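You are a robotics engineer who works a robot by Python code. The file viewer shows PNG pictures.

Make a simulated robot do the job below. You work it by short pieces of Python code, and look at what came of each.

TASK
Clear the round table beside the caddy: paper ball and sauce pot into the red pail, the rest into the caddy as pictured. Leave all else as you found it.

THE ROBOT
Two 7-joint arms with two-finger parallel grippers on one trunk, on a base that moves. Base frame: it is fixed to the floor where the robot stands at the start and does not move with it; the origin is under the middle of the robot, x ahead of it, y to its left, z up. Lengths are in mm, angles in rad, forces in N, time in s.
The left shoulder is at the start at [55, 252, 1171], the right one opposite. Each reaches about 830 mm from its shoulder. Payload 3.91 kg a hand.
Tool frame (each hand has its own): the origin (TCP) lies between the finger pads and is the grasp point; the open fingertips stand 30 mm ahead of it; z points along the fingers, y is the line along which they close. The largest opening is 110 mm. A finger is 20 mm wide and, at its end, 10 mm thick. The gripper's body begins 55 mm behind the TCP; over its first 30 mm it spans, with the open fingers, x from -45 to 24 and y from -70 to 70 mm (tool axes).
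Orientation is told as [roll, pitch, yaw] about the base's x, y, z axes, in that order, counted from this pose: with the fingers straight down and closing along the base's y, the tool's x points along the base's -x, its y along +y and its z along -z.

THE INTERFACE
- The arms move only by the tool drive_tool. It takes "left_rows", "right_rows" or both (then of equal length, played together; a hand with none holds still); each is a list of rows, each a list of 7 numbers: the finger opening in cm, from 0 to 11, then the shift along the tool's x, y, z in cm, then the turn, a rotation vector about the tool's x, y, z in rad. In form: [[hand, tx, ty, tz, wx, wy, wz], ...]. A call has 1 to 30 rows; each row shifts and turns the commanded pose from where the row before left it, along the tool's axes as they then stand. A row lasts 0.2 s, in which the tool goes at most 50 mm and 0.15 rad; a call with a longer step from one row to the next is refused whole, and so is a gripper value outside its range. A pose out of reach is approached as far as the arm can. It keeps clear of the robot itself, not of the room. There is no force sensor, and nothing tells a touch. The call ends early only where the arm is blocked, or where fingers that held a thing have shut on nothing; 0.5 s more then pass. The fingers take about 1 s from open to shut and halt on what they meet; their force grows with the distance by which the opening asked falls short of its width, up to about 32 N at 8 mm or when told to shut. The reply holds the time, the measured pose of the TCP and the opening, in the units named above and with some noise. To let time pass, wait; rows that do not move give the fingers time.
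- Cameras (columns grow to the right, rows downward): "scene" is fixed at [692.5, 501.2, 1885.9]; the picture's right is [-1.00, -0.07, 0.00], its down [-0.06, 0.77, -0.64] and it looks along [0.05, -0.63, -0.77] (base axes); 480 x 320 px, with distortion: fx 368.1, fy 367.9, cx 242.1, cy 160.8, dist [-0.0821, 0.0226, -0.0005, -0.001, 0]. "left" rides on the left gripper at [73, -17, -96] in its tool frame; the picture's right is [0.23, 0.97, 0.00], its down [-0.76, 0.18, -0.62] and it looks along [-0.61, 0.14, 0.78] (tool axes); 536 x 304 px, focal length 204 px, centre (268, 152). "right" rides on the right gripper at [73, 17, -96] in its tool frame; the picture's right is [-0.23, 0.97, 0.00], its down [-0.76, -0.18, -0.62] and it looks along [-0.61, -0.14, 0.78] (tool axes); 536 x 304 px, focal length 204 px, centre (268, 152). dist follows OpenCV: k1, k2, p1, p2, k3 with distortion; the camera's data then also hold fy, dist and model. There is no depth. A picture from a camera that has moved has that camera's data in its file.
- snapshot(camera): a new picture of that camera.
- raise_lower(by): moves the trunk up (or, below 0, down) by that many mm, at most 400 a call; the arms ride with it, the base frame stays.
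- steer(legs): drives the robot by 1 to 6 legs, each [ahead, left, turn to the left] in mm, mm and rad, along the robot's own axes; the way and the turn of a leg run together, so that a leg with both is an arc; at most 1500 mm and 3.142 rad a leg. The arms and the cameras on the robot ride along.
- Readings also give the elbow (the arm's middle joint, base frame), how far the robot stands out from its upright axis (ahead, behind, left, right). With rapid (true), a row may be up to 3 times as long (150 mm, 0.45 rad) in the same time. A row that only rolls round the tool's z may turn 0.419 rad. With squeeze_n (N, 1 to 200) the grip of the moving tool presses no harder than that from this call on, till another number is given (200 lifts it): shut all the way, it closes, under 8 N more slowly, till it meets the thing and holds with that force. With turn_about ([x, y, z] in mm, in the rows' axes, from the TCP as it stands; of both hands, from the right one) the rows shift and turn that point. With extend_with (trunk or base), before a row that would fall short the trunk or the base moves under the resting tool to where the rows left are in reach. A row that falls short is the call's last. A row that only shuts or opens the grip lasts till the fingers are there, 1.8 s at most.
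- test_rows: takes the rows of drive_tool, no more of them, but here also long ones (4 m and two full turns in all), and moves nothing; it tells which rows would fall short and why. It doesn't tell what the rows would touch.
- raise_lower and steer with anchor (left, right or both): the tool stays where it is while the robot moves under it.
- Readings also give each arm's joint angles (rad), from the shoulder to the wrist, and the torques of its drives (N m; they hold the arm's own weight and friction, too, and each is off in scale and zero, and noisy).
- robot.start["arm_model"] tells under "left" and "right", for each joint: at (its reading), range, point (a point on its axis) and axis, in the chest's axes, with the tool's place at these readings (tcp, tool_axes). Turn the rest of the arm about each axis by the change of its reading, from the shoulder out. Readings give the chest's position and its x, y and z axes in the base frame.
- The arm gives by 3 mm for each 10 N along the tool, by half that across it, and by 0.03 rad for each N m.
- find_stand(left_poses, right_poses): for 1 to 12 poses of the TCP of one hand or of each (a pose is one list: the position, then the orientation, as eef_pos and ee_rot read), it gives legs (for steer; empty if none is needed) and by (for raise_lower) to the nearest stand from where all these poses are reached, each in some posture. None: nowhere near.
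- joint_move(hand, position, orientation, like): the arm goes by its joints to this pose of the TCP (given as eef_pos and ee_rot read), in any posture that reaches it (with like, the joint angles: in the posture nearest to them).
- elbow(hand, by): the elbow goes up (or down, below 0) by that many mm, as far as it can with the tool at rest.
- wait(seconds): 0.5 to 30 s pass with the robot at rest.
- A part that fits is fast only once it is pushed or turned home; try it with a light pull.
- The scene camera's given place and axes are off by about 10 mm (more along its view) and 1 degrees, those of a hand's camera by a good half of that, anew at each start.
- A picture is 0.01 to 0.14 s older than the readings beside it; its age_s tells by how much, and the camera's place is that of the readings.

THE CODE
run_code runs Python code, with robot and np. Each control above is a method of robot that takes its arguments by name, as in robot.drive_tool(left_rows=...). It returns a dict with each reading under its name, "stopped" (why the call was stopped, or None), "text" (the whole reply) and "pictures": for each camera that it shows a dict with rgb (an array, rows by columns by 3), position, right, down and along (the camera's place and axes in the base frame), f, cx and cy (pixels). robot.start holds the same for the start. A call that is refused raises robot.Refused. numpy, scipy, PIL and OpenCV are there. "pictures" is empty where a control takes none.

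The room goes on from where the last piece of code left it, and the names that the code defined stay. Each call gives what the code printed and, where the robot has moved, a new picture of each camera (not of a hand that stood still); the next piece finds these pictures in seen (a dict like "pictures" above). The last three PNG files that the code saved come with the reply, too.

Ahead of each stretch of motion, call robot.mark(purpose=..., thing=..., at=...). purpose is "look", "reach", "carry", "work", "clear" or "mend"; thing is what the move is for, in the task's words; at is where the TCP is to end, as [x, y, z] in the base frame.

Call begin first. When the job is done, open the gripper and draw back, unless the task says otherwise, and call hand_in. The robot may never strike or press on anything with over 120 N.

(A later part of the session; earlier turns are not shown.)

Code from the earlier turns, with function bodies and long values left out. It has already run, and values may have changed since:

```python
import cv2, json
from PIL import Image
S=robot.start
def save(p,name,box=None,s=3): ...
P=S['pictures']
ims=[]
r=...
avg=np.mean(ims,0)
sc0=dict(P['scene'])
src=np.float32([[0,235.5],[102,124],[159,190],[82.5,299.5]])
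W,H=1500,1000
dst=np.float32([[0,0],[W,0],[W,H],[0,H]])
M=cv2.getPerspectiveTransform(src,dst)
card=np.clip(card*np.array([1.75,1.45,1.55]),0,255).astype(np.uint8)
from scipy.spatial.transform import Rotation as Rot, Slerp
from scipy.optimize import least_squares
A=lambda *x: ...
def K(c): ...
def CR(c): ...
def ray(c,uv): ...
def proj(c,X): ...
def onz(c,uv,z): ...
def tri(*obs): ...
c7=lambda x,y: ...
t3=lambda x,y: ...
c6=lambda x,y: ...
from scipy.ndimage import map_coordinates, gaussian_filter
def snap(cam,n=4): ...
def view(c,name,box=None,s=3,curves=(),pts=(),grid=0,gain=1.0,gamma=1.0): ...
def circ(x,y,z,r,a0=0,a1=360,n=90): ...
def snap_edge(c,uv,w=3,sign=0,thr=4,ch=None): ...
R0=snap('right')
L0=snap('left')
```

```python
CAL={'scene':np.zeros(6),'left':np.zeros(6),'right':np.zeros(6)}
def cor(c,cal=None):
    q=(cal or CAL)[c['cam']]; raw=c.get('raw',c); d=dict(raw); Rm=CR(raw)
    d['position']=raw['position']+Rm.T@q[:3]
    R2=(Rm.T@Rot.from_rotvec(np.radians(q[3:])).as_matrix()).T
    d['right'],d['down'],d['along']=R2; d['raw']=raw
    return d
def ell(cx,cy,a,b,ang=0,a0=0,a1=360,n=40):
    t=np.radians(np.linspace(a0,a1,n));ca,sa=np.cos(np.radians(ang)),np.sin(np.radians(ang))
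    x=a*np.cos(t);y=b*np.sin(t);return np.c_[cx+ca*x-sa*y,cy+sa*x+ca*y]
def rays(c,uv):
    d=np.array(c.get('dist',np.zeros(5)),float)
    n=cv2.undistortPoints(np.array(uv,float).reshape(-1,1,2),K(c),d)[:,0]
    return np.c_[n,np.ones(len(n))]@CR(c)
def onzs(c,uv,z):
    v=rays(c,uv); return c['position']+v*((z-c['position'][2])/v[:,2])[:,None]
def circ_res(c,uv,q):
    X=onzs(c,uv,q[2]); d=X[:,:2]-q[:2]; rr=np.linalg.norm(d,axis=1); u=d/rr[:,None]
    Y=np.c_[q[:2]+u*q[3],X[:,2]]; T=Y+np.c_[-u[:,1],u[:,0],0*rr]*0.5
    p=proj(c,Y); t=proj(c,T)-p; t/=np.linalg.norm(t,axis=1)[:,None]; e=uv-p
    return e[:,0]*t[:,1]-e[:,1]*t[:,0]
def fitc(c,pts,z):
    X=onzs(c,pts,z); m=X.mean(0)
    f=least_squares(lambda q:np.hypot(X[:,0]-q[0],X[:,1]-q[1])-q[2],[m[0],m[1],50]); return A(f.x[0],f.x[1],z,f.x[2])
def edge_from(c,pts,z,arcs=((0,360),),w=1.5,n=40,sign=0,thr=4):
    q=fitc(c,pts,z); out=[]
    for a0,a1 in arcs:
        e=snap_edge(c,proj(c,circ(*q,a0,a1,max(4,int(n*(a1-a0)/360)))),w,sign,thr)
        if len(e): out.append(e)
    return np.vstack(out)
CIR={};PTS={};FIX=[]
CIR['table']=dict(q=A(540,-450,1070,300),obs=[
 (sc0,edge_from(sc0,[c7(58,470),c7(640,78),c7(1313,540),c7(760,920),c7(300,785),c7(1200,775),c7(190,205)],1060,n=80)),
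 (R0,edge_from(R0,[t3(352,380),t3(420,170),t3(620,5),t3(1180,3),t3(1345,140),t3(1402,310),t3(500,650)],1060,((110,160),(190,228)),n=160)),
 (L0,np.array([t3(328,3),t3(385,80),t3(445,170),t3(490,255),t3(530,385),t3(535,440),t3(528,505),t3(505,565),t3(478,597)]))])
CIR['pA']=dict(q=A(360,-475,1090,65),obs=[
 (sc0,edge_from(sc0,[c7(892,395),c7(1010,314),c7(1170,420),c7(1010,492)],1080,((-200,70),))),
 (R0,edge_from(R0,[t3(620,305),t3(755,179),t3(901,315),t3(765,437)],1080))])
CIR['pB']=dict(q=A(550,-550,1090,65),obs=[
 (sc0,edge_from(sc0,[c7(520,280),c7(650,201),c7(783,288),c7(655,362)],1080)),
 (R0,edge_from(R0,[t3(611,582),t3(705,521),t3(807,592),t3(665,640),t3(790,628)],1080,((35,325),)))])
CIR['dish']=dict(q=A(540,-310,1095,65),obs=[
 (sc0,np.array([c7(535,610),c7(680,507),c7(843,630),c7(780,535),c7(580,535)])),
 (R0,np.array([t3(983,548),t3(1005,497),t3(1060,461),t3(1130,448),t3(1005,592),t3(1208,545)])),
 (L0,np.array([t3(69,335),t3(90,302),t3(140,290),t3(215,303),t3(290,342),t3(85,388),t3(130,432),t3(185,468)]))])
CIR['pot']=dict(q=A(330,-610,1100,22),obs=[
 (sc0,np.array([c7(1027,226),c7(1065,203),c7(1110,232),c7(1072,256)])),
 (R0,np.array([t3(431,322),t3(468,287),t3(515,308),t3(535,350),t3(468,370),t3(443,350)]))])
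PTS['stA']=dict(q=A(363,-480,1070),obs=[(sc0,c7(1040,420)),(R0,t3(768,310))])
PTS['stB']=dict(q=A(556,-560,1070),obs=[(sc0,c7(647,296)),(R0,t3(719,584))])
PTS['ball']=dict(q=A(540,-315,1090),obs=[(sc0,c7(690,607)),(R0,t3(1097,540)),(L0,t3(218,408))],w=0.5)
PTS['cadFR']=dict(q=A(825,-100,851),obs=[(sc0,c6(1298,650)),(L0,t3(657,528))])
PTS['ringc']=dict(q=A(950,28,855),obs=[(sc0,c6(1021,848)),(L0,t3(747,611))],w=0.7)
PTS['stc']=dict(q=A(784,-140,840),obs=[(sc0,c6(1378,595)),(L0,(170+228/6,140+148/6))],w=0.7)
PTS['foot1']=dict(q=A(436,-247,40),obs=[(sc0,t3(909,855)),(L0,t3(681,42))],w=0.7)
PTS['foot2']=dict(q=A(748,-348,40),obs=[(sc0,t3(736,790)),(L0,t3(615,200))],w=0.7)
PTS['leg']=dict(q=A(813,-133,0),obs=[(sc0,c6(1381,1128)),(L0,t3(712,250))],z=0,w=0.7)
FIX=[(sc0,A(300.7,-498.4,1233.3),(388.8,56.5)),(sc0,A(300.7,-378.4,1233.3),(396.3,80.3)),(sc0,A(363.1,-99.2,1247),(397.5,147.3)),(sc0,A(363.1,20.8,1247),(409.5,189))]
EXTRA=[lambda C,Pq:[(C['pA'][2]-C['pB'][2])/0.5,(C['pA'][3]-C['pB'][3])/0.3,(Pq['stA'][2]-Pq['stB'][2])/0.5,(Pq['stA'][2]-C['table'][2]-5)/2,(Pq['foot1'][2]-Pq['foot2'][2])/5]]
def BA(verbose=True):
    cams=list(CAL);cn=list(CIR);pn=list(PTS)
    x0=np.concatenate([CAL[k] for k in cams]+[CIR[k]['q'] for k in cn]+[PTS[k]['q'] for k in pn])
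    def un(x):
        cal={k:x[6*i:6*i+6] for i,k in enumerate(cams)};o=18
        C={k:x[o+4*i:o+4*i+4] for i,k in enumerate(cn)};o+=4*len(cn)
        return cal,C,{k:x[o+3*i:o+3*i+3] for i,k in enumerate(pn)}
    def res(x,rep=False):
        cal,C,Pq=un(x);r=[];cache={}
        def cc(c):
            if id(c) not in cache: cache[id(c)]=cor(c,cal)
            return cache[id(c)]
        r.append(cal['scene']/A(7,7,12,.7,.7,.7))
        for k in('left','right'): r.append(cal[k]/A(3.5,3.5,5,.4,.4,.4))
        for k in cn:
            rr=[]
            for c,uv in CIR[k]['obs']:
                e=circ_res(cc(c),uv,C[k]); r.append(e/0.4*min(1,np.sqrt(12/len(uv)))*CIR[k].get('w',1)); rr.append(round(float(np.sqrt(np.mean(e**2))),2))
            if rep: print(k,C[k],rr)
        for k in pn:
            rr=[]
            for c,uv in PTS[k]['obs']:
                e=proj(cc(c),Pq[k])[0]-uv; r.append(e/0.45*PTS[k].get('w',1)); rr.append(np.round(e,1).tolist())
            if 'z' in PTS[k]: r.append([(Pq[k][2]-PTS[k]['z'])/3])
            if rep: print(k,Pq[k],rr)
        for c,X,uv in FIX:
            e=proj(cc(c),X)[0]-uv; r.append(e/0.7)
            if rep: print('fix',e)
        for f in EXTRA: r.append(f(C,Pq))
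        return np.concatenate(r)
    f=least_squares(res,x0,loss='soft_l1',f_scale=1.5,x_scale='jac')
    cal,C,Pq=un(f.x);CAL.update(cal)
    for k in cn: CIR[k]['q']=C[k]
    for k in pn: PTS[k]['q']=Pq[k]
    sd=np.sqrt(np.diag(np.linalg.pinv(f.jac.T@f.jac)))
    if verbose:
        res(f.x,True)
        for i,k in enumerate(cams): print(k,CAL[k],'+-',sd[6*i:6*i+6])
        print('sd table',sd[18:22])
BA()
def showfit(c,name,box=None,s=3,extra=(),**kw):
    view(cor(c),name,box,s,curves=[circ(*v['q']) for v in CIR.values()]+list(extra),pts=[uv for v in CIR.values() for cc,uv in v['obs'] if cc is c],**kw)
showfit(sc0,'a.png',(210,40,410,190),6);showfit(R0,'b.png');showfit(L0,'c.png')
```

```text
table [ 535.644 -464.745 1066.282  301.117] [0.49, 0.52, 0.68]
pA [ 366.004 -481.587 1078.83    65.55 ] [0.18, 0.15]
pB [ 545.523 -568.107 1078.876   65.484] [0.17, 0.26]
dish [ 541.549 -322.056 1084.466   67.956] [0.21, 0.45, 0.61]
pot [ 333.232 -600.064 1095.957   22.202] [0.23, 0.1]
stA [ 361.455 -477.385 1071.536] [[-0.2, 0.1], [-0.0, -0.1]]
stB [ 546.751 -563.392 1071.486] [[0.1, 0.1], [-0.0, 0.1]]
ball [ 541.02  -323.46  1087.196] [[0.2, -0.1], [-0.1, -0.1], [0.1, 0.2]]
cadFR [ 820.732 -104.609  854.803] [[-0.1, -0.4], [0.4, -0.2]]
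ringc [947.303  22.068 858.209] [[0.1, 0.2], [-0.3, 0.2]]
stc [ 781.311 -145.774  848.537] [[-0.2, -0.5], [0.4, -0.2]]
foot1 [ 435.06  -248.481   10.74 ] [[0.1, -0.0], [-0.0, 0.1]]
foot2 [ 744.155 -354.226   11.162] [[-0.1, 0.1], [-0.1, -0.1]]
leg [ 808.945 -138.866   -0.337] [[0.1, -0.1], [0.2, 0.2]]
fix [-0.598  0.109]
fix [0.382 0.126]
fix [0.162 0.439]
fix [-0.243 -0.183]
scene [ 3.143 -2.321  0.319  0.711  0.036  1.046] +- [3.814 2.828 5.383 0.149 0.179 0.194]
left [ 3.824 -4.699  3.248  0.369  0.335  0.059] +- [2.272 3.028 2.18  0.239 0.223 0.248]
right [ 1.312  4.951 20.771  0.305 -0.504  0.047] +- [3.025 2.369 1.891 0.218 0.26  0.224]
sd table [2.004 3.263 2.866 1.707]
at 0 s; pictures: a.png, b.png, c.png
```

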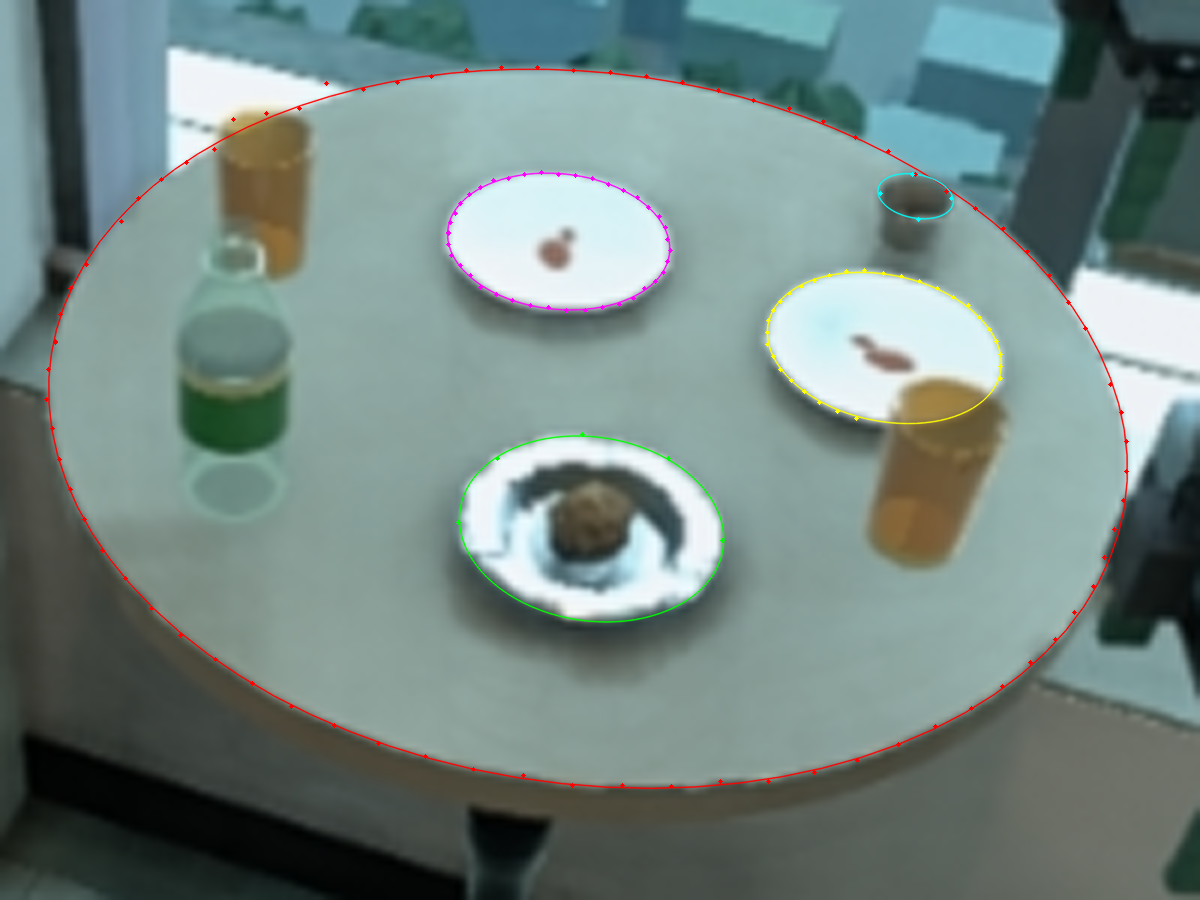

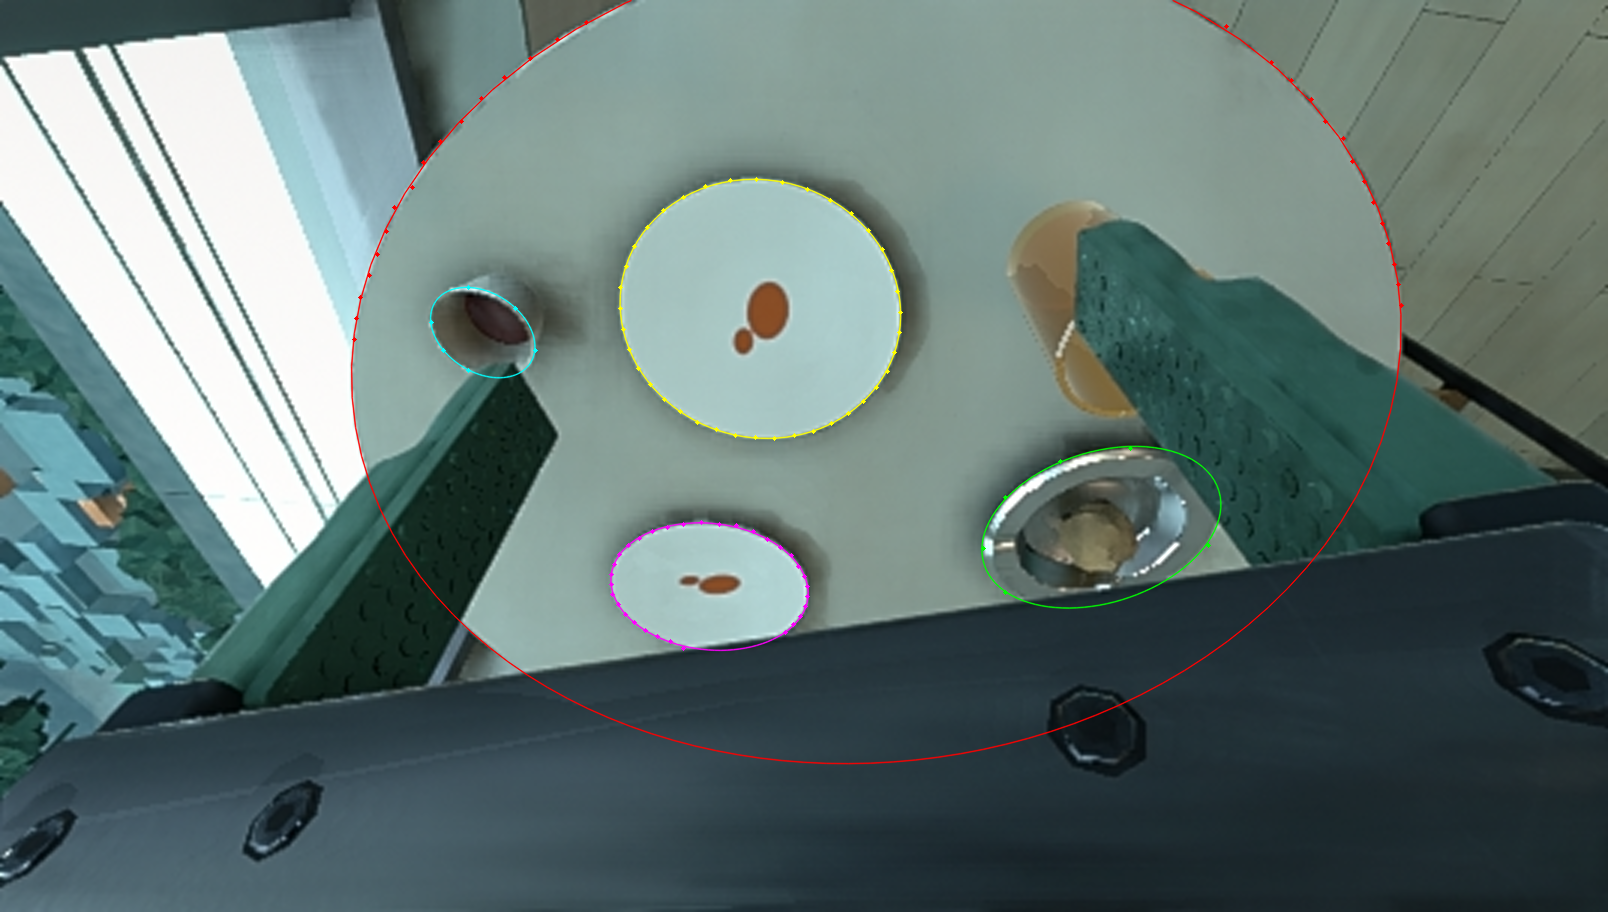

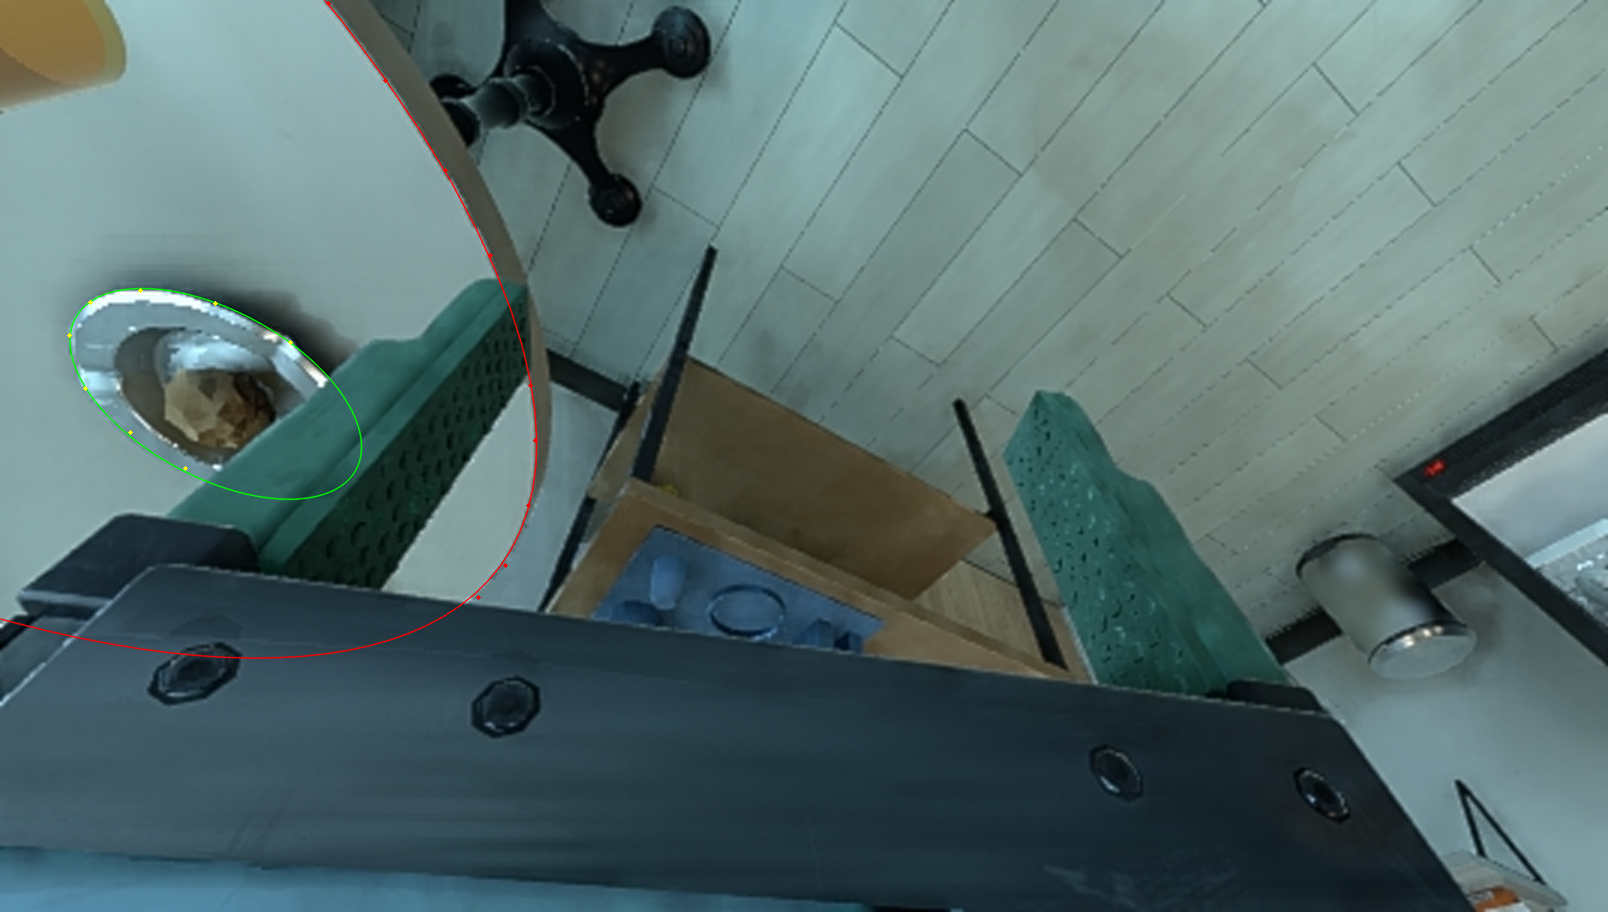

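```python
R00=np.diag([-1.,1,-1])
def rpy2R(r): return Rot.from_euler('xyz',r).as_matrix()@R00
def R2rpy(R): return Rot.from_matrix(R@R00.T).as_euler('xyz')
def pose(r,h): return np.array(r[h+'_eef_pos'],float),rpy2R(r[h+'_ee_rot'])
def fingers(p,R,g):
    out=[]
    for s in(1,-1):
        y=s*g/2
        out.append(p+np.array([[10,y,-50],[10,y,30],[-10,y,30],[-10,y,-50],[-10,y,30],[-10,y+10*s,30],[10,y+10*s,30],[10,y,30]])@R.T)
    return out
view(cor(R0),'a.png',(40,50,500,270),3,curves=fingers(*pose(S,'right'),110),gamma=0.6,grid=20)
view(cor(L0),'b.png',(20,50,480,270),3,curves=fingers(*pose(S,'left'),110),gamma=0.6,grid=20)
for h,c in(('left',L0),('right',R0)):
    p,R=pose(S,h);print(h,R.T@(c['position']-p),R.T@(cor(c)['position']-p))
view(cor(sc0),'c.png',(90,185,235,320),9,gamma=0.6,grid=10)
```

```text
left [ 72.858 -17.47  -94.238] [ 75.325 -14.102 -88.777]
right [ 74.323  16.319 -93.258] [ 57.636  13.787 -80.113]
at 0 s; pictures: a.png, b.png, c.png
```

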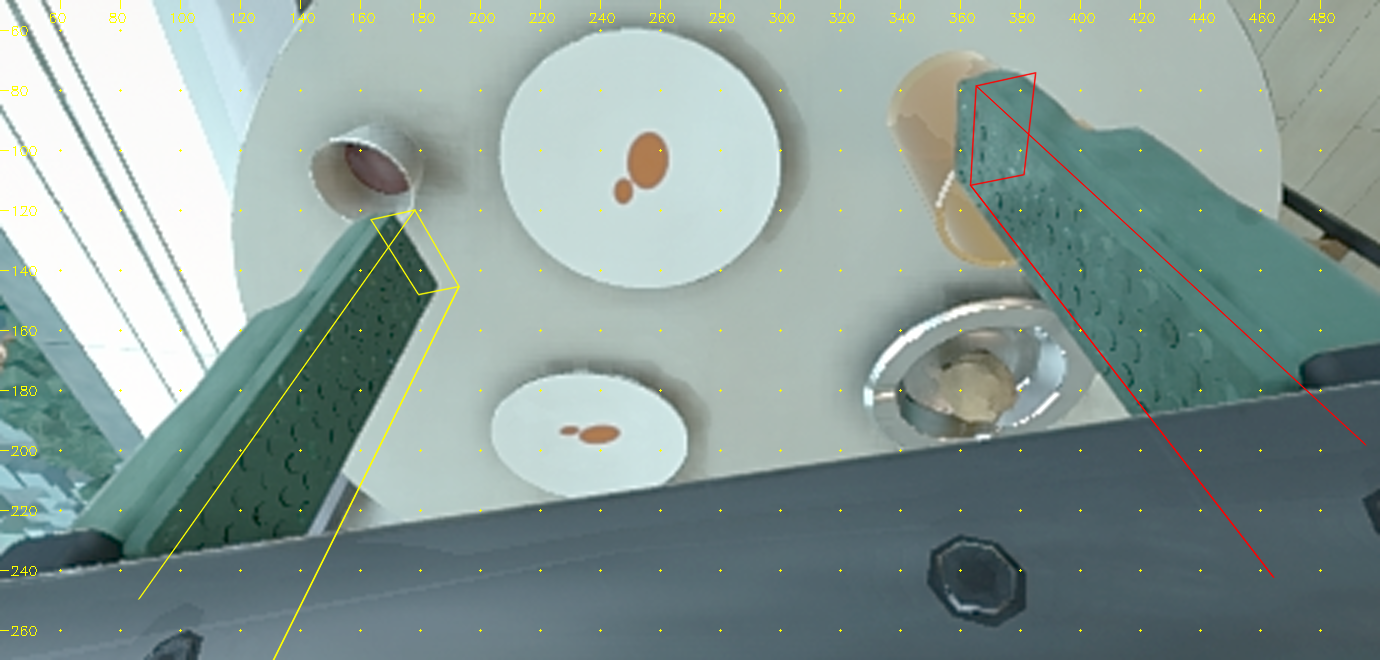

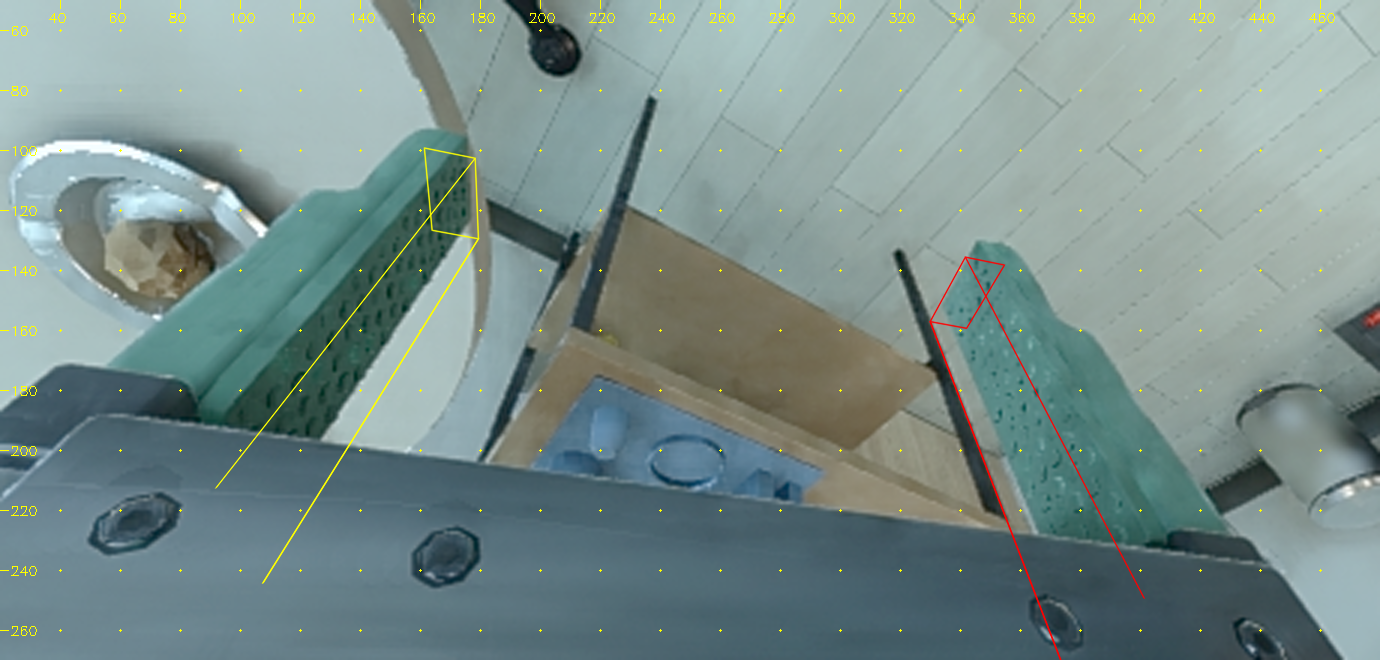

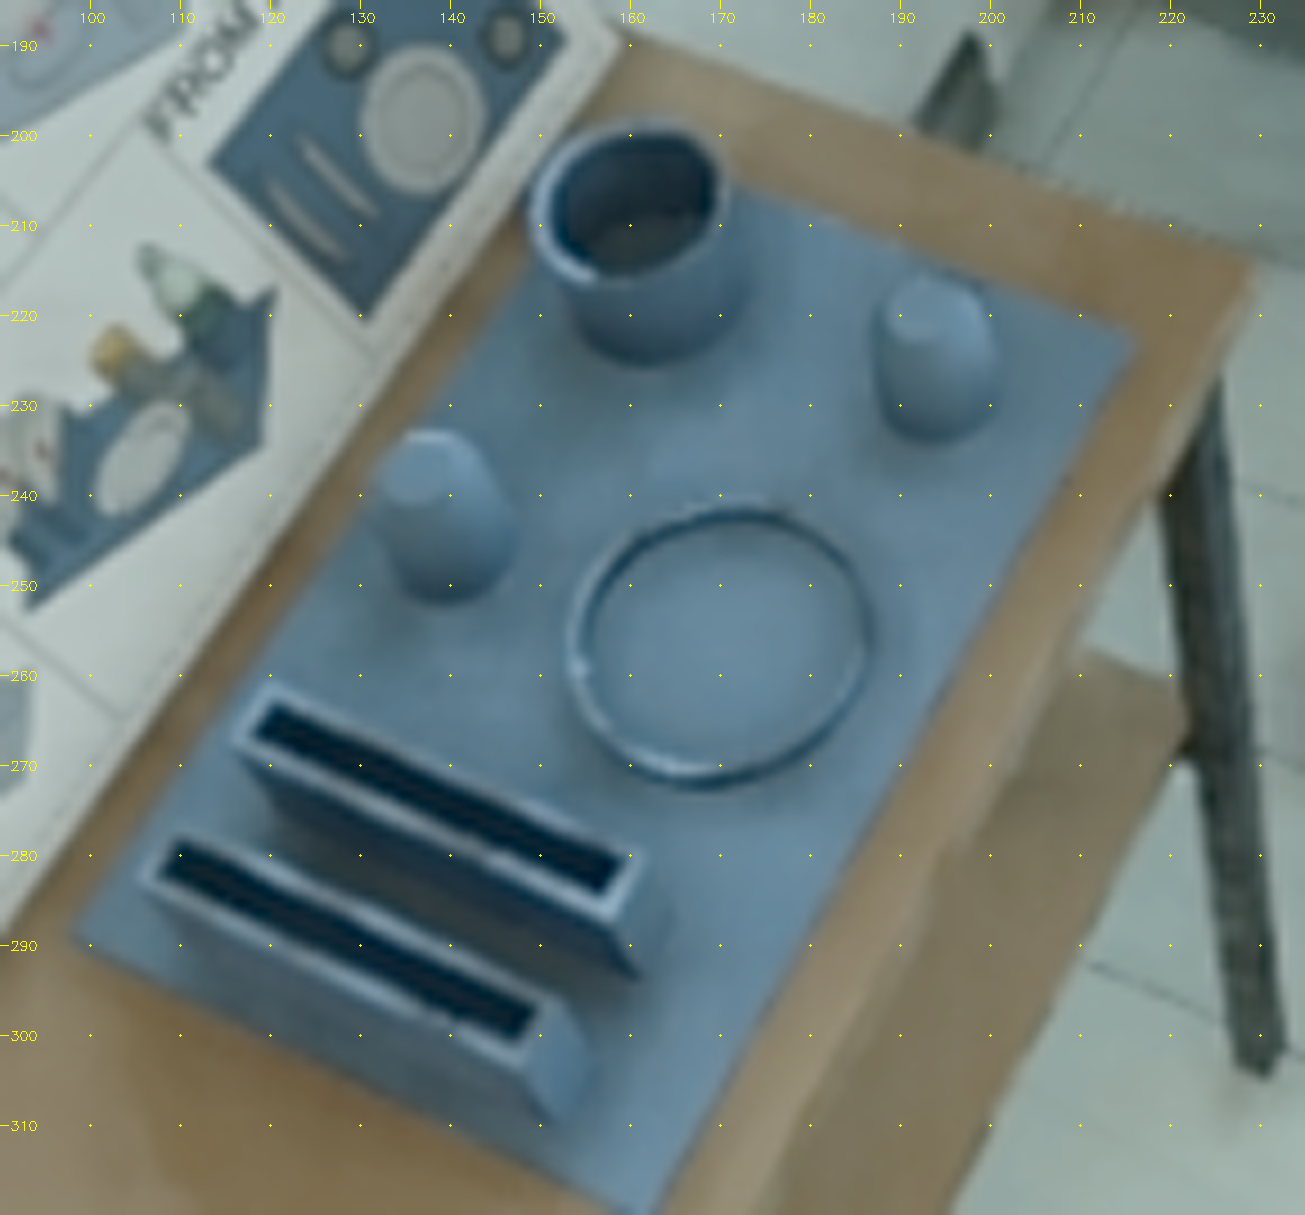

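```python
print(robot.snapshot(camera='left').keys())
pl,Rl=pose(S,'left');pr,Rr=pose(S,'right')
for c,p,R,L in((R0,pr,Rr,[((171.5,121.5),(10,-55,30)),((185.7,145),(-10,-55,30)),((359.7,77.5),(10,55,30)),((358.7,110),(-10,55,30))]),(L0,pl,Rl,[((175.8,95.5),(10,-55,30)),((176.5,125),(-10,-55,30)),((345.3,130.5),(10,55,30)),((334.7,152),(-10,55,30))])):
    for uv,X in L: FIX.append((c,p+R@A(*X),uv))
# screws: express the left picture as if taken from the right hand's pose
Lr=dict(L0);T=Rr@Rl.T;Lr['position']=pr+T@(L0['position']-pl)
for k in('right','down','along'):Lr[k]=T@L0[k]
for i,(a,b,y) in enumerate([((65,224),(12,281),-50),((168.7,235.7),(94.3,273.3),-30),((372,257),(365.7,243.3),30),((440.5,264.7),(517,226),50)]):
    PTS['scr%d'%i]=dict(q=pr+Rr@A(15,y,-65),obs=[(Lr,a),(R0,b)],w=0.7)
BA()
for i in range(4): print(Rr.T@(PTS['scr%d'%i]['q']-pr))
for h,c in(('left',L0),('right',R0)):
    p,R=pose(S,h);print(h,R.T@(cor(c)['position']-p))
sc=cor(sc0);zt=CIR['table']['q'][2]
print('tumb1 base',fitc(sc,[c7(1011,618),c7(1070,662),c7(1124,630),c7(1060,578)],zt))
for h in(80,90,100):print('top',fitc(sc,[c7(1040,480),c7(1100,440),c7(1175,492),c7(1112,530)],zt+h))
print('tumb2 base',fitc(sc,[c7(355,295),c7(320,325),c7(315,262)],zt))
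for h in(80,90,100):print('top',fitc(sc,[c7(254,163),c7(310,128),c7(363,158),c7(305,194)],zt+h))
print('bottle base',fitc(sc,[c7(214,565),c7(272,610),c7(333,565),c7(275,522)],zt))
for h in(140,160,180):print('top',fitc(sc,[c7(238,299),c7(272,275),c7(308,299),c7(272,323)],zt+h))
c9=lambda x,y:(90+x/9,185+y/9)
zc=PTS['cadFR']['q'][2]
print('caddy',[onz(sc,c9(*p),zc) for p in[(1140,345),(72,935),(645,1222)]])
print('ring',fitc(sc,[c9(568,640),c9(735,500),c9(878,630),c9(695,778)],zc+6))
print('peg f',fitc(sc,[c9(872,385),c9(930,443),c9(997,385),c9(890,428)],zc))
print('peg b',fitc(sc,[c9(383,550),c9(445,603),c9(517,535),c9(495,585)],zc))
for h in(40,50,60):print(onz(sc,c9(918,310),zc+h),onz(sc,c9(415,470),zc+h),fitc(sc,[c9(530,205),c9(645,117),c9(732,190),c9(615,285)],zc+h))
print('holder base',fitc(sc,[c9(568,315),c9(640,367),c9(715,335),c9(750,270)],zc))
print('slot base',onz(sc,c9(638,982),zc),onz(sc,c9(556,1128),zc))
for h in(40,50,60):print(np.array([onz(sc,c9(*p),zc+h) for p in[(613,921),(647,851),(268,685),(231,744),(522,1066),(557,993),(175,820),(138,884)]]))
print('card',onz(sc,(159,190),zc-4),onz(sc,(82.5,299.5),zc-4),[(onz(sc,(102,124),zc+h),onz(sc,(-1,236.5),zc+h)) for h in(180,210,240)])
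```

```text
dict_keys(['stopped', 'text', 'taken', 'pictures'])
table [ 535.257 -461.478 1068.011  298.314] [0.48, 0.54, 0.52]
pA [ 366.886 -477.697 1080.429   64.918] [0.18, 0.15]
pB [ 544.675 -564.029 1080.46    64.901] [0.16, 0.26]
dish [ 541.576 -319.942 1085.895   67.315] [0.23, 0.5, 0.73]
pot [ 333.991 -594.759 1097.298   21.956] [0.21, 0.1]
stA [ 362.364 -473.519 1073.23 ] [[-0.2, 0.1], [-0.0, -0.1]]
stB [ 545.945 -559.356 1073.176] [[0.2, 0.1], [-0.0, 0.1]]
ball [ 540.988 -321.34  1088.574] [[0.1, -0.0], [-0.0, -0.3], [-0.0, 0.3]]
cadFR [ 819.302 -107.363  854.814] [[-0.2, -0.5], [0.5, -0.2]]
ringc [946.132  17.743 856.515] [[0.0, 0.1], [-0.1, 0.0]]
stc [ 779.946 -148.024  848.917] [[-0.2, -0.6], [0.5, -0.3]]
foot1 [ 434.085 -253.567    0.858] [[0.2, 0.1], [-0.1, 0.1]]
foot2 [ 743.87  -361.031    1.073] [[-0.0, 0.0], [-0.0, -0.0]]
leg [ 807.845 -142.778   -0.787] [[0.3, -0.3], [0.4, 0.5]]
scr0 [ 277.958 -488.923 1325.664] [[0.0, -0.1], [0.0, 0.0]]
scr1 [ 277.425 -467.901 1326.135] [[-0.0, 0.2], [-0.0, -0.2]]
scr2 [ 276.32  -419.178 1326.624] [[-0.0, 0.3], [-0.0, -0.2]]
scr3 [ 274.888 -401.021 1327.272] [[-0.0, -0.4], [0.0, 0.2]]
fix [-0.507 -0.535]
fix [ 0.58  -0.392]
fix [0.533 0.434]
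fix [0.314 0.175]
fix [-0.469 -1.516]
fix [0.994 0.754]
fix [ 0.063 -0.155]
fix [-0.197  0.997]
fix [-0.097  0.279]
fix [ 0.722 -0.701]
fix [ 0.268 -0.519]
fix [-1.378  0.824]
scene [ 5.107 -3.81   6.648  0.674  0.027  1.151] +- [3.22  2.537 3.901 0.12  0.147 0.159]
left [ 3.96  -0.767  8.427  0.686  0.013  0.309] +- [0.468 0.505 0.54  0.2   0.139 0.122]
right [ 4.993  4.596 22.386  0.162 -0.533  0.238] +- [0.553 0.425 0.444 0.17  0.209 0.15 ]
sd table [1.196 1.304 1.101 0.993]
[ 22.634 -45.483 -62.432]
[ 23.188 -24.462 -62.883]
[ 24.34   24.261 -63.324]
[ 25.79   42.417 -63.955]
left [ 69.214 -12.551 -87.18 ]
right [ 56.095  17.206 -78.625]
tumb1 base [ 367.841 -343.093 1068.011   26.132]
top [ 369.052 -344.127 1148.011   28.718]
top [ 373.39  -332.731 1158.011   28.327]
top [ 377.727 -321.335 1168.011   27.936]
tumb2 base [ 720.469 -560.172 1068.011   26.942]
top [ 717.991 -560.61  1148.011   26.927]
top [ 717.582 -546.269 1158.011   26.561]
top [ 717.173 -531.929 1168.011   26.195]
bottle base [ 725.784 -360.436 1068.011   28.06 ]
top [ 726.867 -375.079 1208.011   15.424]
top [ 725.713 -349.345 1228.011   14.967]
top [ 724.56  -323.611 1248.011   14.51 ]
caddy [array([ 817.587, -105.657,  854.814]), array([1138.492,  131.554,  854.814]), array([936.441, 207.24 , 854.814])]
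ring [945.243  17.054 860.814  51.361]
peg f [888.566 -84.803 854.814  22.182]
peg b [1047.201  -14.046  854.814   23.177]
[890.757 -92.064 894.814] [1051.639  -20.39   894.814] [ 999.768 -131.579  894.814   35.715]
[888.705 -86.137 904.814] [1047.959  -15.189  904.814] [ 996.613 -125.253  904.814   35.353]
[886.653 -80.211 914.814] [1044.279   -9.988  914.814] [ 993.458 -118.926  914.814   34.992]
holder base [ 995.862 -121.376  854.814   33.509]
slot base [952.641 133.897 854.814] [969.277 181.042 854.814]
[[ 953.704  129.487  894.814]
 [ 947.475  106.586  894.814]
 [1081.269   59.545  894.814]
 [1087.937   80.329  894.814]
 [ 972.347  175.638  894.814]
 [ 966.372  152.903  894.814]
 [1099.003  106.656  894.814]
 [1104.895  128.067  894.814]]
[[ 951.015  133.171  904.814]
 [ 944.849  110.502  904.814]
 [1077.289   63.938  904.814]
 [1083.89    84.511  904.814]
 [ 969.469  178.856  904.814]
 [ 963.554  156.351  904.814]
 [1094.844  110.572  904.814]
 [1100.676  131.766  904.814]]
[[ 948.326  136.856  914.814]
 [ 942.223  114.419  914.814]
 [1073.309   68.33   914.814]
 [1079.843   88.693  914.814]
 [ 966.592  182.074  914.814]
 [ 960.737  159.799  914.814]
 [1090.685  114.487  914.814]
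 [1096.458  135.465  914.814]]
card [1031.561 -229.063  850.814] [1176.138  164.172  850.814] [(array([1219.626, -359.16 , 1034.814]), array([1373.648,   75.574, 1034.814])), (array([1200.825, -329.002, 1064.814]), array([1349.4  ,   90.358, 1064.814])), (array([1182.024, -298.845, 1094.814]), array([1325.152,  105.143, 1094.814]))]
at 0 s; pictures: none, as the robot has not moved
```

```python
print('window wall base',onz(sc,t3(645,520),0),onz(sc,t3(1330,742),0),'back wall',onz(sc,t3(603,585),0))
lc=cor(L0)
print('side table leg2',onz(lc,t3(958,402),0),'top left',onz(lc,t3(1078,680),850),'bin',onz(lc,t3(1340,570),0),'fridge',onz(lc,t3(1395,477),0))
print('robot foot',onz(sc,t3(1118,912),30),onz(sc,t3(1232,925),30))
AM=S['arm_model']
def rv(a,t):
    x,y,z=a;Kx=np.array([[0,-z,y],[z,0,-x],[-y,x,0]]);return np.eye(3)+np.sin(t)*Kx+(1-np.cos(t))*Kx@Kx
for h in AM:
    m=AM[h];m['P']=np.array(m['point']);a=np.array(m['axis']);m['A']=a/np.linalg.norm(a,axis=1)[:,None]
    m['T']=Rot.from_matrix(np.array(m['tool_axes']).T).as_matrix();m['lo'],m['hi']=np.array(m['range']).T
def fk(h,q,ch):
    m=AM[h];t,R=ch;pts=[];axs=[]
    for i in range(7):
        p=R@m['P'][i]+t;pts.append(p);axs.append(R@m['A'][i])
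        R=R@rv(m['A'][i],q[i]-m['at'][i]);t=p-R@m['P'][i]
    return R@np.array(m['tcp'])+t,R@m['T'],np.array(pts),np.array(axs)
def chest(r): return np.array(r['chest position'],float),Rot.from_matrix(np.array(r['chest axes']).T).as_matrix()
Rz=lambda d:rv((0,0,1),np.radians(d));Ry=lambda d:rv((0,1,0),np.radians(d));Rx=lambda d:rv((1,0,0),np.radians(d))
def chest_at(x,y,hd,dz=0,bow=23.3,fw=37): return A(x,y,1179+dz)+Rz(hd)@A(fw,0,0),Rz(hd)@Ry(bow)
def rvec(R): return cv2.Rodrigues(np.ascontiguousarray(R))[0].ravel()
def ik(h,p,R,q,ch,it=40,null=0.0):
    m=AM[h];q=np.array(q,float);mid=(m['lo']+m['hi'])/2;hw=(m['hi']-m['lo'])/2
    for k in range(it):
        pp,RR,pts,axs=fk(h,q,ch);e=np.r_[(p-pp)/300,rvec(R@RR.T)]
        if np.linalg.norm(e)<1e-3 and (k>0 or null==0): break
        J=np.r_[np.cross(axs,pp-pts).T/300,axs.T];w=np.ones(7)
        for _ in range(2):
            Jw=J*w;Ji=Jw.T@np.linalg.inv(Jw@Jw.T+1e-3*np.eye(6));dq=Ji@e
            bad=((q+dq<m['lo']+.03)|(q+dq>m['hi']-.03))&((q<m['lo']+.04)|(q>m['hi']-.04))
            if not bad.any():break
            w[bad]=0
        if null and k==0: dq+=(np.eye(7)-Ji@J)@(-null*((q-mid)/hw)**5)
        dq*=min(1,0.4/np.abs(dq).max());q=np.clip(q+dq,m['lo']+.03,m['hi']-.03)
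    return q,np.linalg.norm(e)
def margin(h,q): return float(np.minimum(q-AM[h]['lo'],AM[h]['hi']-q).min())
def tool(az,pitch,roll=0):
    """fingers point to azimuth az, pitch below horizontal (90 = down); roll 0: camera below/behind, fingers close horizontally"""
    return Rz(az)@Ry(pitch-90)@R00@Rz(roll)
def sols(h,p,R,ch,n=30,seed=0):
    rg=np.random.default_rng(seed);out=[]
    for i in range(n):
        q,e=ik(h,p,R,rg.uniform(AM[h]['lo'],AM[h]['hi']),ch,60)
        if e<3e-3: out.append((margin(h,q),q,fk(h,q,ch)[2][3]))
    return sorted(out,key=lambda t:-t[0])
ST=dict(S);GRIP={'left':11.0,'right':11.0};LOG=[]
def upd(r,quiet=False):
    for k,v in r.items():
        if k!='pictures': ST[k]=v
    LOG.append(r)
    if r.get('stopped'): print('STOPPED',r['stopped'])
    if not quiet: status()
    return r
def status():
    print('t',ST['time'],'base',ST['robot x, y, heading'],'chest',ST['chest position'],'trunk',ST['trunk travel left (down, up)'])
    for h in('left','right'): print(' ',h,ST[h+'_eef_pos'],ST[h+'_ee_rot'],'gap',ST[h+'_finger_gap'],'elb',ST[h+'_elbow'],'q',np.round(ST[h+'_joint angles'],2).tolist())
def dense(p0,R0_,g0,wps,v,w,rnd):
    """wps: (p,R,g[,speed factor]); returns poses at 0.05-row steps with rounded corners"""
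    Ps=[p0];Qs=[Rot.from_matrix(R0_).as_quat()];Gs=[g0];p,R,g=p0,R0_,g0
    for wp in wps:
        p1=p if wp[0] is None else np.array(wp[0],float);R1=R if wp[1] is None else wp[1];g1=g if len(wp)<3 or wp[2] is None else wp[2];f=wp[3] if len(wp)>3 else 1
        d=Rot.from_matrix(R.T@R1).as_rotvec();n=max(1,int(np.ceil(20/f*max(np.linalg.norm(p1-p)/v,np.linalg.norm(d)/w))))
        s=np.arange(1,n+1)/n
        for si,qq in zip(s,(Rot.from_matrix(R)*Rot.from_rotvec(s[:,None]*d)).as_quat()):
            Ps.append(p+(p1-p)*si);Qs.append(qq if qq@Qs[-1]>0 else -qq);Gs.append(g+(g1-g)*si)
        p,R,g=p1,R1,g1
    X=np.c_[Ps,Qs,Gs];k=max(1,int(rnd*20))
    X=np.r_[np.repeat(X[:1],k,0),X,np.repeat(X[-1:],k,0)]
    return np.array([np.convolve(X[:,j],np.ones(k+1)/(k+1),'valid') for j in range(8)]).T
def plan(v=42,w=0.14,rnd=1.5,start=None,**hands):
    D={h:dense(*((start or {}).get(h) or (*pose(ST,h),GRIP[h])),wp,v,w,rnd) for h,wp in hands.items()}
    n=max(int(np.ceil((len(X)-1)/20)) for X in D.values());out={}
    for h,X in D.items():
        t=np.linspace(0,len(X)-1,n+1);Y=np.array([np.interp(t,np.arange(len(X)),X[:,j]) for j in range(8)]).T
        out[h]=[(y[:3],Rot.from_quat(y[3:7]).as_matrix(),float(np.clip(round(y[7],3),0,11))) for y in Y]
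    return out
def torows(path): return [[b[2],*map(float,a[1].T@(b[0]-a[0])/10),*map(float,Rot.from_matrix(a[1].T@b[1]).as_rotvec())] for a,b in zip(path,path[1:])]
# obstacles: upright cylinders (x,y,r,z0,z1)
OBS={'table':(535,-461,300,1038,1068),'t1':(368,-343,29,1068,1149),'t2':(719,-560,29,1068,1149),'bottle':(726,-360,29,1068,1222)}
U=Rz(-20.3)@A(1,0,0);V=Rz(-20.3)@A(0,1,0);Z=A(0,0,1)
def clear(h,q,ch,skip=()):
    p,R,pts,ax=fk(h,q,ch);B=[]
    for a,b,r,nm in((pts[1],pts[3],62,'upper'),(pts[3],pts[5],58,'fore'),(pts[5],p-R[:,2]*110,42,'wrist')):
        for s in np.linspace(0,1,6):B.append((a+(b-a)*s,r,nm))
    B.append((p+R@A(73,17 if h=='right' else -17,-96),22,'cam'))
    for x in(-45,24):
        for y in(-70,0,70):
            for z in(-55,-85):B.append((p+R@A(x,y,z),0,'body'))
    X=np.array([b[0] for b in B]);rr=np.array([b[1] for b in B]);best=(1e9,'')
    ds={}
    for k,(x,y,r,z0,z1) in OBS.items():
        a=np.hypot(X[:,0]-x,X[:,1]-y)-r;b=np.maximum(z0-X[:,2],X[:,2]-z1)
        ds[k]=np.hypot(np.maximum(a,0),np.maximum(b,0))+np.minimum(np.maximum(a,b),0)
    for k,(c,Rb,hs) in BOX.items():
        d=np.abs((X-c)@Rb)-hs;ds[k]=np.linalg.norm(np.maximum(d,0),axis=1)+np.minimum(d.max(1),0)
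    for k,d in ds.items():
        if k in skip: continue
        d=d-rr;i=np.argmin(d)
        if d[i]<best[0]:best=(round(float(d[i])),B[i][2]+'/'+k)
    return best
BOX={'side':(A(780,-148,835)+U*250+V*400,Rz(-20.3),A(250,400,15)),'card':(A(1185,-72,965),Rz(-20.3)@Ry(38),A(3,212,150))}
def sim(pl,ch=None,q0=None,every=0,skip=()):
    res={}
    for h,path in pl.items():
        q=np.array((q0 or {}).get(h,ST[h+'_joint angles']));c=ch or chest(ST);mm=9;cl=(1e9,'');me=0
        for i,(p,R,g) in enumerate(path):
            q,e=ik(h,p,R,q,c,null=0.25);mm=min(mm,margin(h,q));k=clear(h,q,c,skip);cl=min(cl,k);me=max(me,e)
            if every and i%every==0: print('   ',i,p.round(),q.round(2),fk(h,q,c)[2][3].round(),k,round(e,3))
        print(h,'rows',len(path)-1,'err %.3f margin %.2f'%(me,mm),'clear',cl,'q',q.round(2),'elb',fk(h,q,c)[2][3].round());res[h]=q
    return res
def test(pl):
    kw={}
    for h,p in pl.items():
        if len(p)>31: p=[p[i] for i in np.linspace(0,len(p)-1,31).round().astype(int)]
        kw[h+'_rows']=torows(p)
    r=robot.test_rows(**kw);print(r['text']);return r
def run(pl,quiet=False,**kw):
    rows={h+'_rows':torows(p) for h,p in pl.items()};n=len(next(iter(rows.values())));k=int(np.ceil(n/30));m=int(np.ceil(n/k))
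    for i in range(0,n,m):
        r=robot.drive_tool(**{a:b[i:i+m] for a,b in rows.items()},**kw);upd(r,True)
        for h in pl: GRIP[h]=rows[h+'_rows'][min(n,i+m)-1][0]
        if r.get('stopped'): break
    for h,p in pl.items():
        a,B=pose(ST,h);print(h,'miss',(a-p[-1][0]).round(1),np.degrees(rvec(B@p[-1][1].T)).round(1),'gap',ST[h+'_finger_gap'])
    if not quiet: status()
    return r
ball=PTS['ball']['q'];pot=CIR['pot']['q']
for st in[(0,0,0),(60,-20,-35),(120,0,-40),(200,30,-50)]:
    ch=chest_at(*st);T=Rz(st[2]);o=A(st[0],st[1],0)
    start={h:(o+T@pose(S,h)[0],T@pose(S,h)[1],11) for h in('left','right')}
    print(st,[start[h][0].round() for h in start])
    pl=plan(start=start,left=[(ball+A(0,0,130),tool(st[2],90),7),(ball+A(0,0,20),None)],right=[(pot[:3]+A(0,0,110),tool(st[2]-30,90),7),(pot[:3]+A(0,0,10),None)])
    sim(pl,ch)
print(test(plan(right=[(pot[:3]+A(0,0,110),tool(-60,90),7),(pot[:3]+A(0,0,10),None)])))
```

```text
window wall base [ 974.405 -975.875    0.   ] [-376.071 -502.884    0.   ] back wall [1043.581 -800.519   -0.   ]
side table leg2 [1062.27   542.006    0.   ] top left [1006.459  527.753  850.   ] bin [1403.267 2026.094    0.   ] fridge [1024.086 1881.727    0.   ]
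robot foot [  91.552 -156.708   30.   ] [ -97.92  -140.464   30.   ]
(0, 0, 0) [array([ 363.,  -44., 1277.]), array([ 301., -443., 1263.])]
left rows 13 err 0.702 margin 0.03 clear (104, 'body/table') q [ 2.18 -0.37 -1.37  0.61 -1.6   1.5  -1.77] elb [ 347.  104. 1238.]
right rows 13 err 0.001 margin 0.27 clear (94, 'body/table') q [ 0.79  2.04 -0.44  1.74  1.99 -1.49  0.48] elb [  28. -555. 1310.]
(60, -20, -35) [array([ 332., -264., 1277.]), array([  52., -556., 1263.])]
left rows 11 err 0.001 margin 0.18 clear (80, 'cam/t1') q [ 2.29  0.14 -1.7   1.13 -1.25  1.63 -2.16] elb [ 520.  -15. 1271.]
right rows 11 err 0.001 margin 0.03 clear (94, 'body/table') q [-0.57  2.4   1.01  1.46  2.01 -1.5   1.1 ] elb [  28. -557. 1306.]
(120, 0, -40) [array([ 370., -267., 1277.]), array([  65., -533., 1263.])]
left rows 11 err 0.000 margin 0.20 clear (83, 'body/t1') q [ 2.32  0.2  -1.68  1.33 -1.24  1.61 -2.02] elb [ 589.  -17. 1278.]
right rows 11 err 0.001 margin 0.03 clear (94, 'body/table') q [-0.54  2.38  0.98  1.49  2.02 -1.49  1.1 ] elb [  32. -531. 1309.]
(200, 30, -50) [array([ 400., -277., 1277.]), array([  54., -485., 1263.])]
left rows 12 err 0.000 margin 0.20 clear (76, 'body/t1') q [ 2.33  0.29 -1.67  1.54 -1.23  1.59 -1.9 ] elb [ 677.  -44. 1283.]
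right rows 12 err 0.001 margin 0.03 clear (94, 'body/table') q [-0.58  2.46  1.    1.41  2.04 -1.49  1.1 ] elb [  48. -479. 1309.]
every row is in reach
{'stopped': None, 'text': 'every row is in reach', 'every row is in reach': '', 'pictures': {}}
at 0 s; pictures: scene
```

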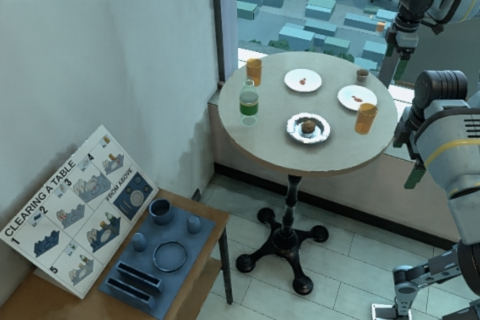

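```python
def onplane(c,uv,p,n):
    o,v=ray(c,uv);return o+v*((p-o)@n)/(v@n)
w0=A(974.4,-975.9,0);w1=A(-376,-503,0);wd=(w0-w1)/np.linalg.norm(w0-w1);wn=np.cross(Z,wd);print(wd,wn)
s1=onplane(sc,t3(626,310),w0,wn);s2=onplane(sc,t3(1150,462),w0,wn);print(s1,s2)
rc=cor(R0)
for nm,c,uv in[('frame foot',sc,t3(657,268)),('sill back',sc,t3(1195,372)),('R sill front',rc,t3(524,20)),('R sill back',rc,t3(395,10)),('R sill back',rc,t3(428,140))]:
    X=onz(c,uv,s1[2]);print(nm,X,(X-w0)@wn)
print('table to wall',(A(535,-461,0)-w0)@wn-300,'elbow',(A(*S['right_elbow'])-w0)@wn,(A(28,-555,0)-w0)@wn)
g=[np.array([w0+Z*z+wn*d,w1+Z*z+wn*d]) for z,d in((s1[2],0),(s1[2],-100),(1300,0))]
g=[np.linspace(a,b,40) for a,b in g]
view(sc,'a.png',(190,0,480,260),4,curves=g,gamma=0.6);view(rc,'b.png',curves=g,gamma=0.7)
for az,pt in[(0,90),(-30,90),(-30,60),(-50,60),(-50,45)]:
    print(az,pt);sim(plan(right=[(pot[:3]+A(0,0,110),tool(az,pt),7),(pot[:3]+A(0,0,10),None)]))
```

```text
[ 0.944 -0.331  0.   ] [ 0.331  0.944 -0.   ]
[ 966.327 -973.073  600.746] [ 105.04  -671.456  586.018]
frame foot [  923.359 -1091.083   600.746] -125.5799377257445
sill back [  -3.915 -864.621  600.746] -218.32022881711327
R sill front [ 216.951 -707.959  600.746] 2.5372021835947725
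R sill back [ 179.894 -827.131  600.746] -122.18576603735009
R sill back [ 289.475 -865.793  600.746] -122.45721401798494
table to wall 40.736379978555476 elbow 128.29755902485581 84.44928346149227
0 90
right rows 8 err 0.001 margin 0.25 clear (94, 'body/table') q [ 0.84  2.   -0.44  1.74  1.96 -1.53 -0.03] elb [  27. -559. 1298.]
-30 90
right rows 8 err 0.001 margin 0.28 clear (94, 'body/table') q [ 0.79  2.04 -0.44  1.74  2.   -1.49  0.48] elb [  28. -553. 1311.]
-30 60
right rows 10 err 0.001 margin 0.28 clear (64, 'cam/table') q [ 1.32  2.13 -0.87  2.11  1.59 -1.08  0.7 ] elb [ -57. -545. 1283.]
-50 60
right rows 12 err 0.001 margin 0.28 clear (64, 'cam/table') q [ 1.12  2.14 -0.72  2.14  1.48 -1.17  1.17] elb [ -33. -543. 1309.]
-50 45
right rows 13 err 0.001 margin 0.21 clear (34, 'cam/table') q [ 1.24  2.15 -0.86  2.3   1.1  -1.12  1.4 ] elb [ -52. -543. 1295.]
at 0 s; pictures: a.png, b.png
```

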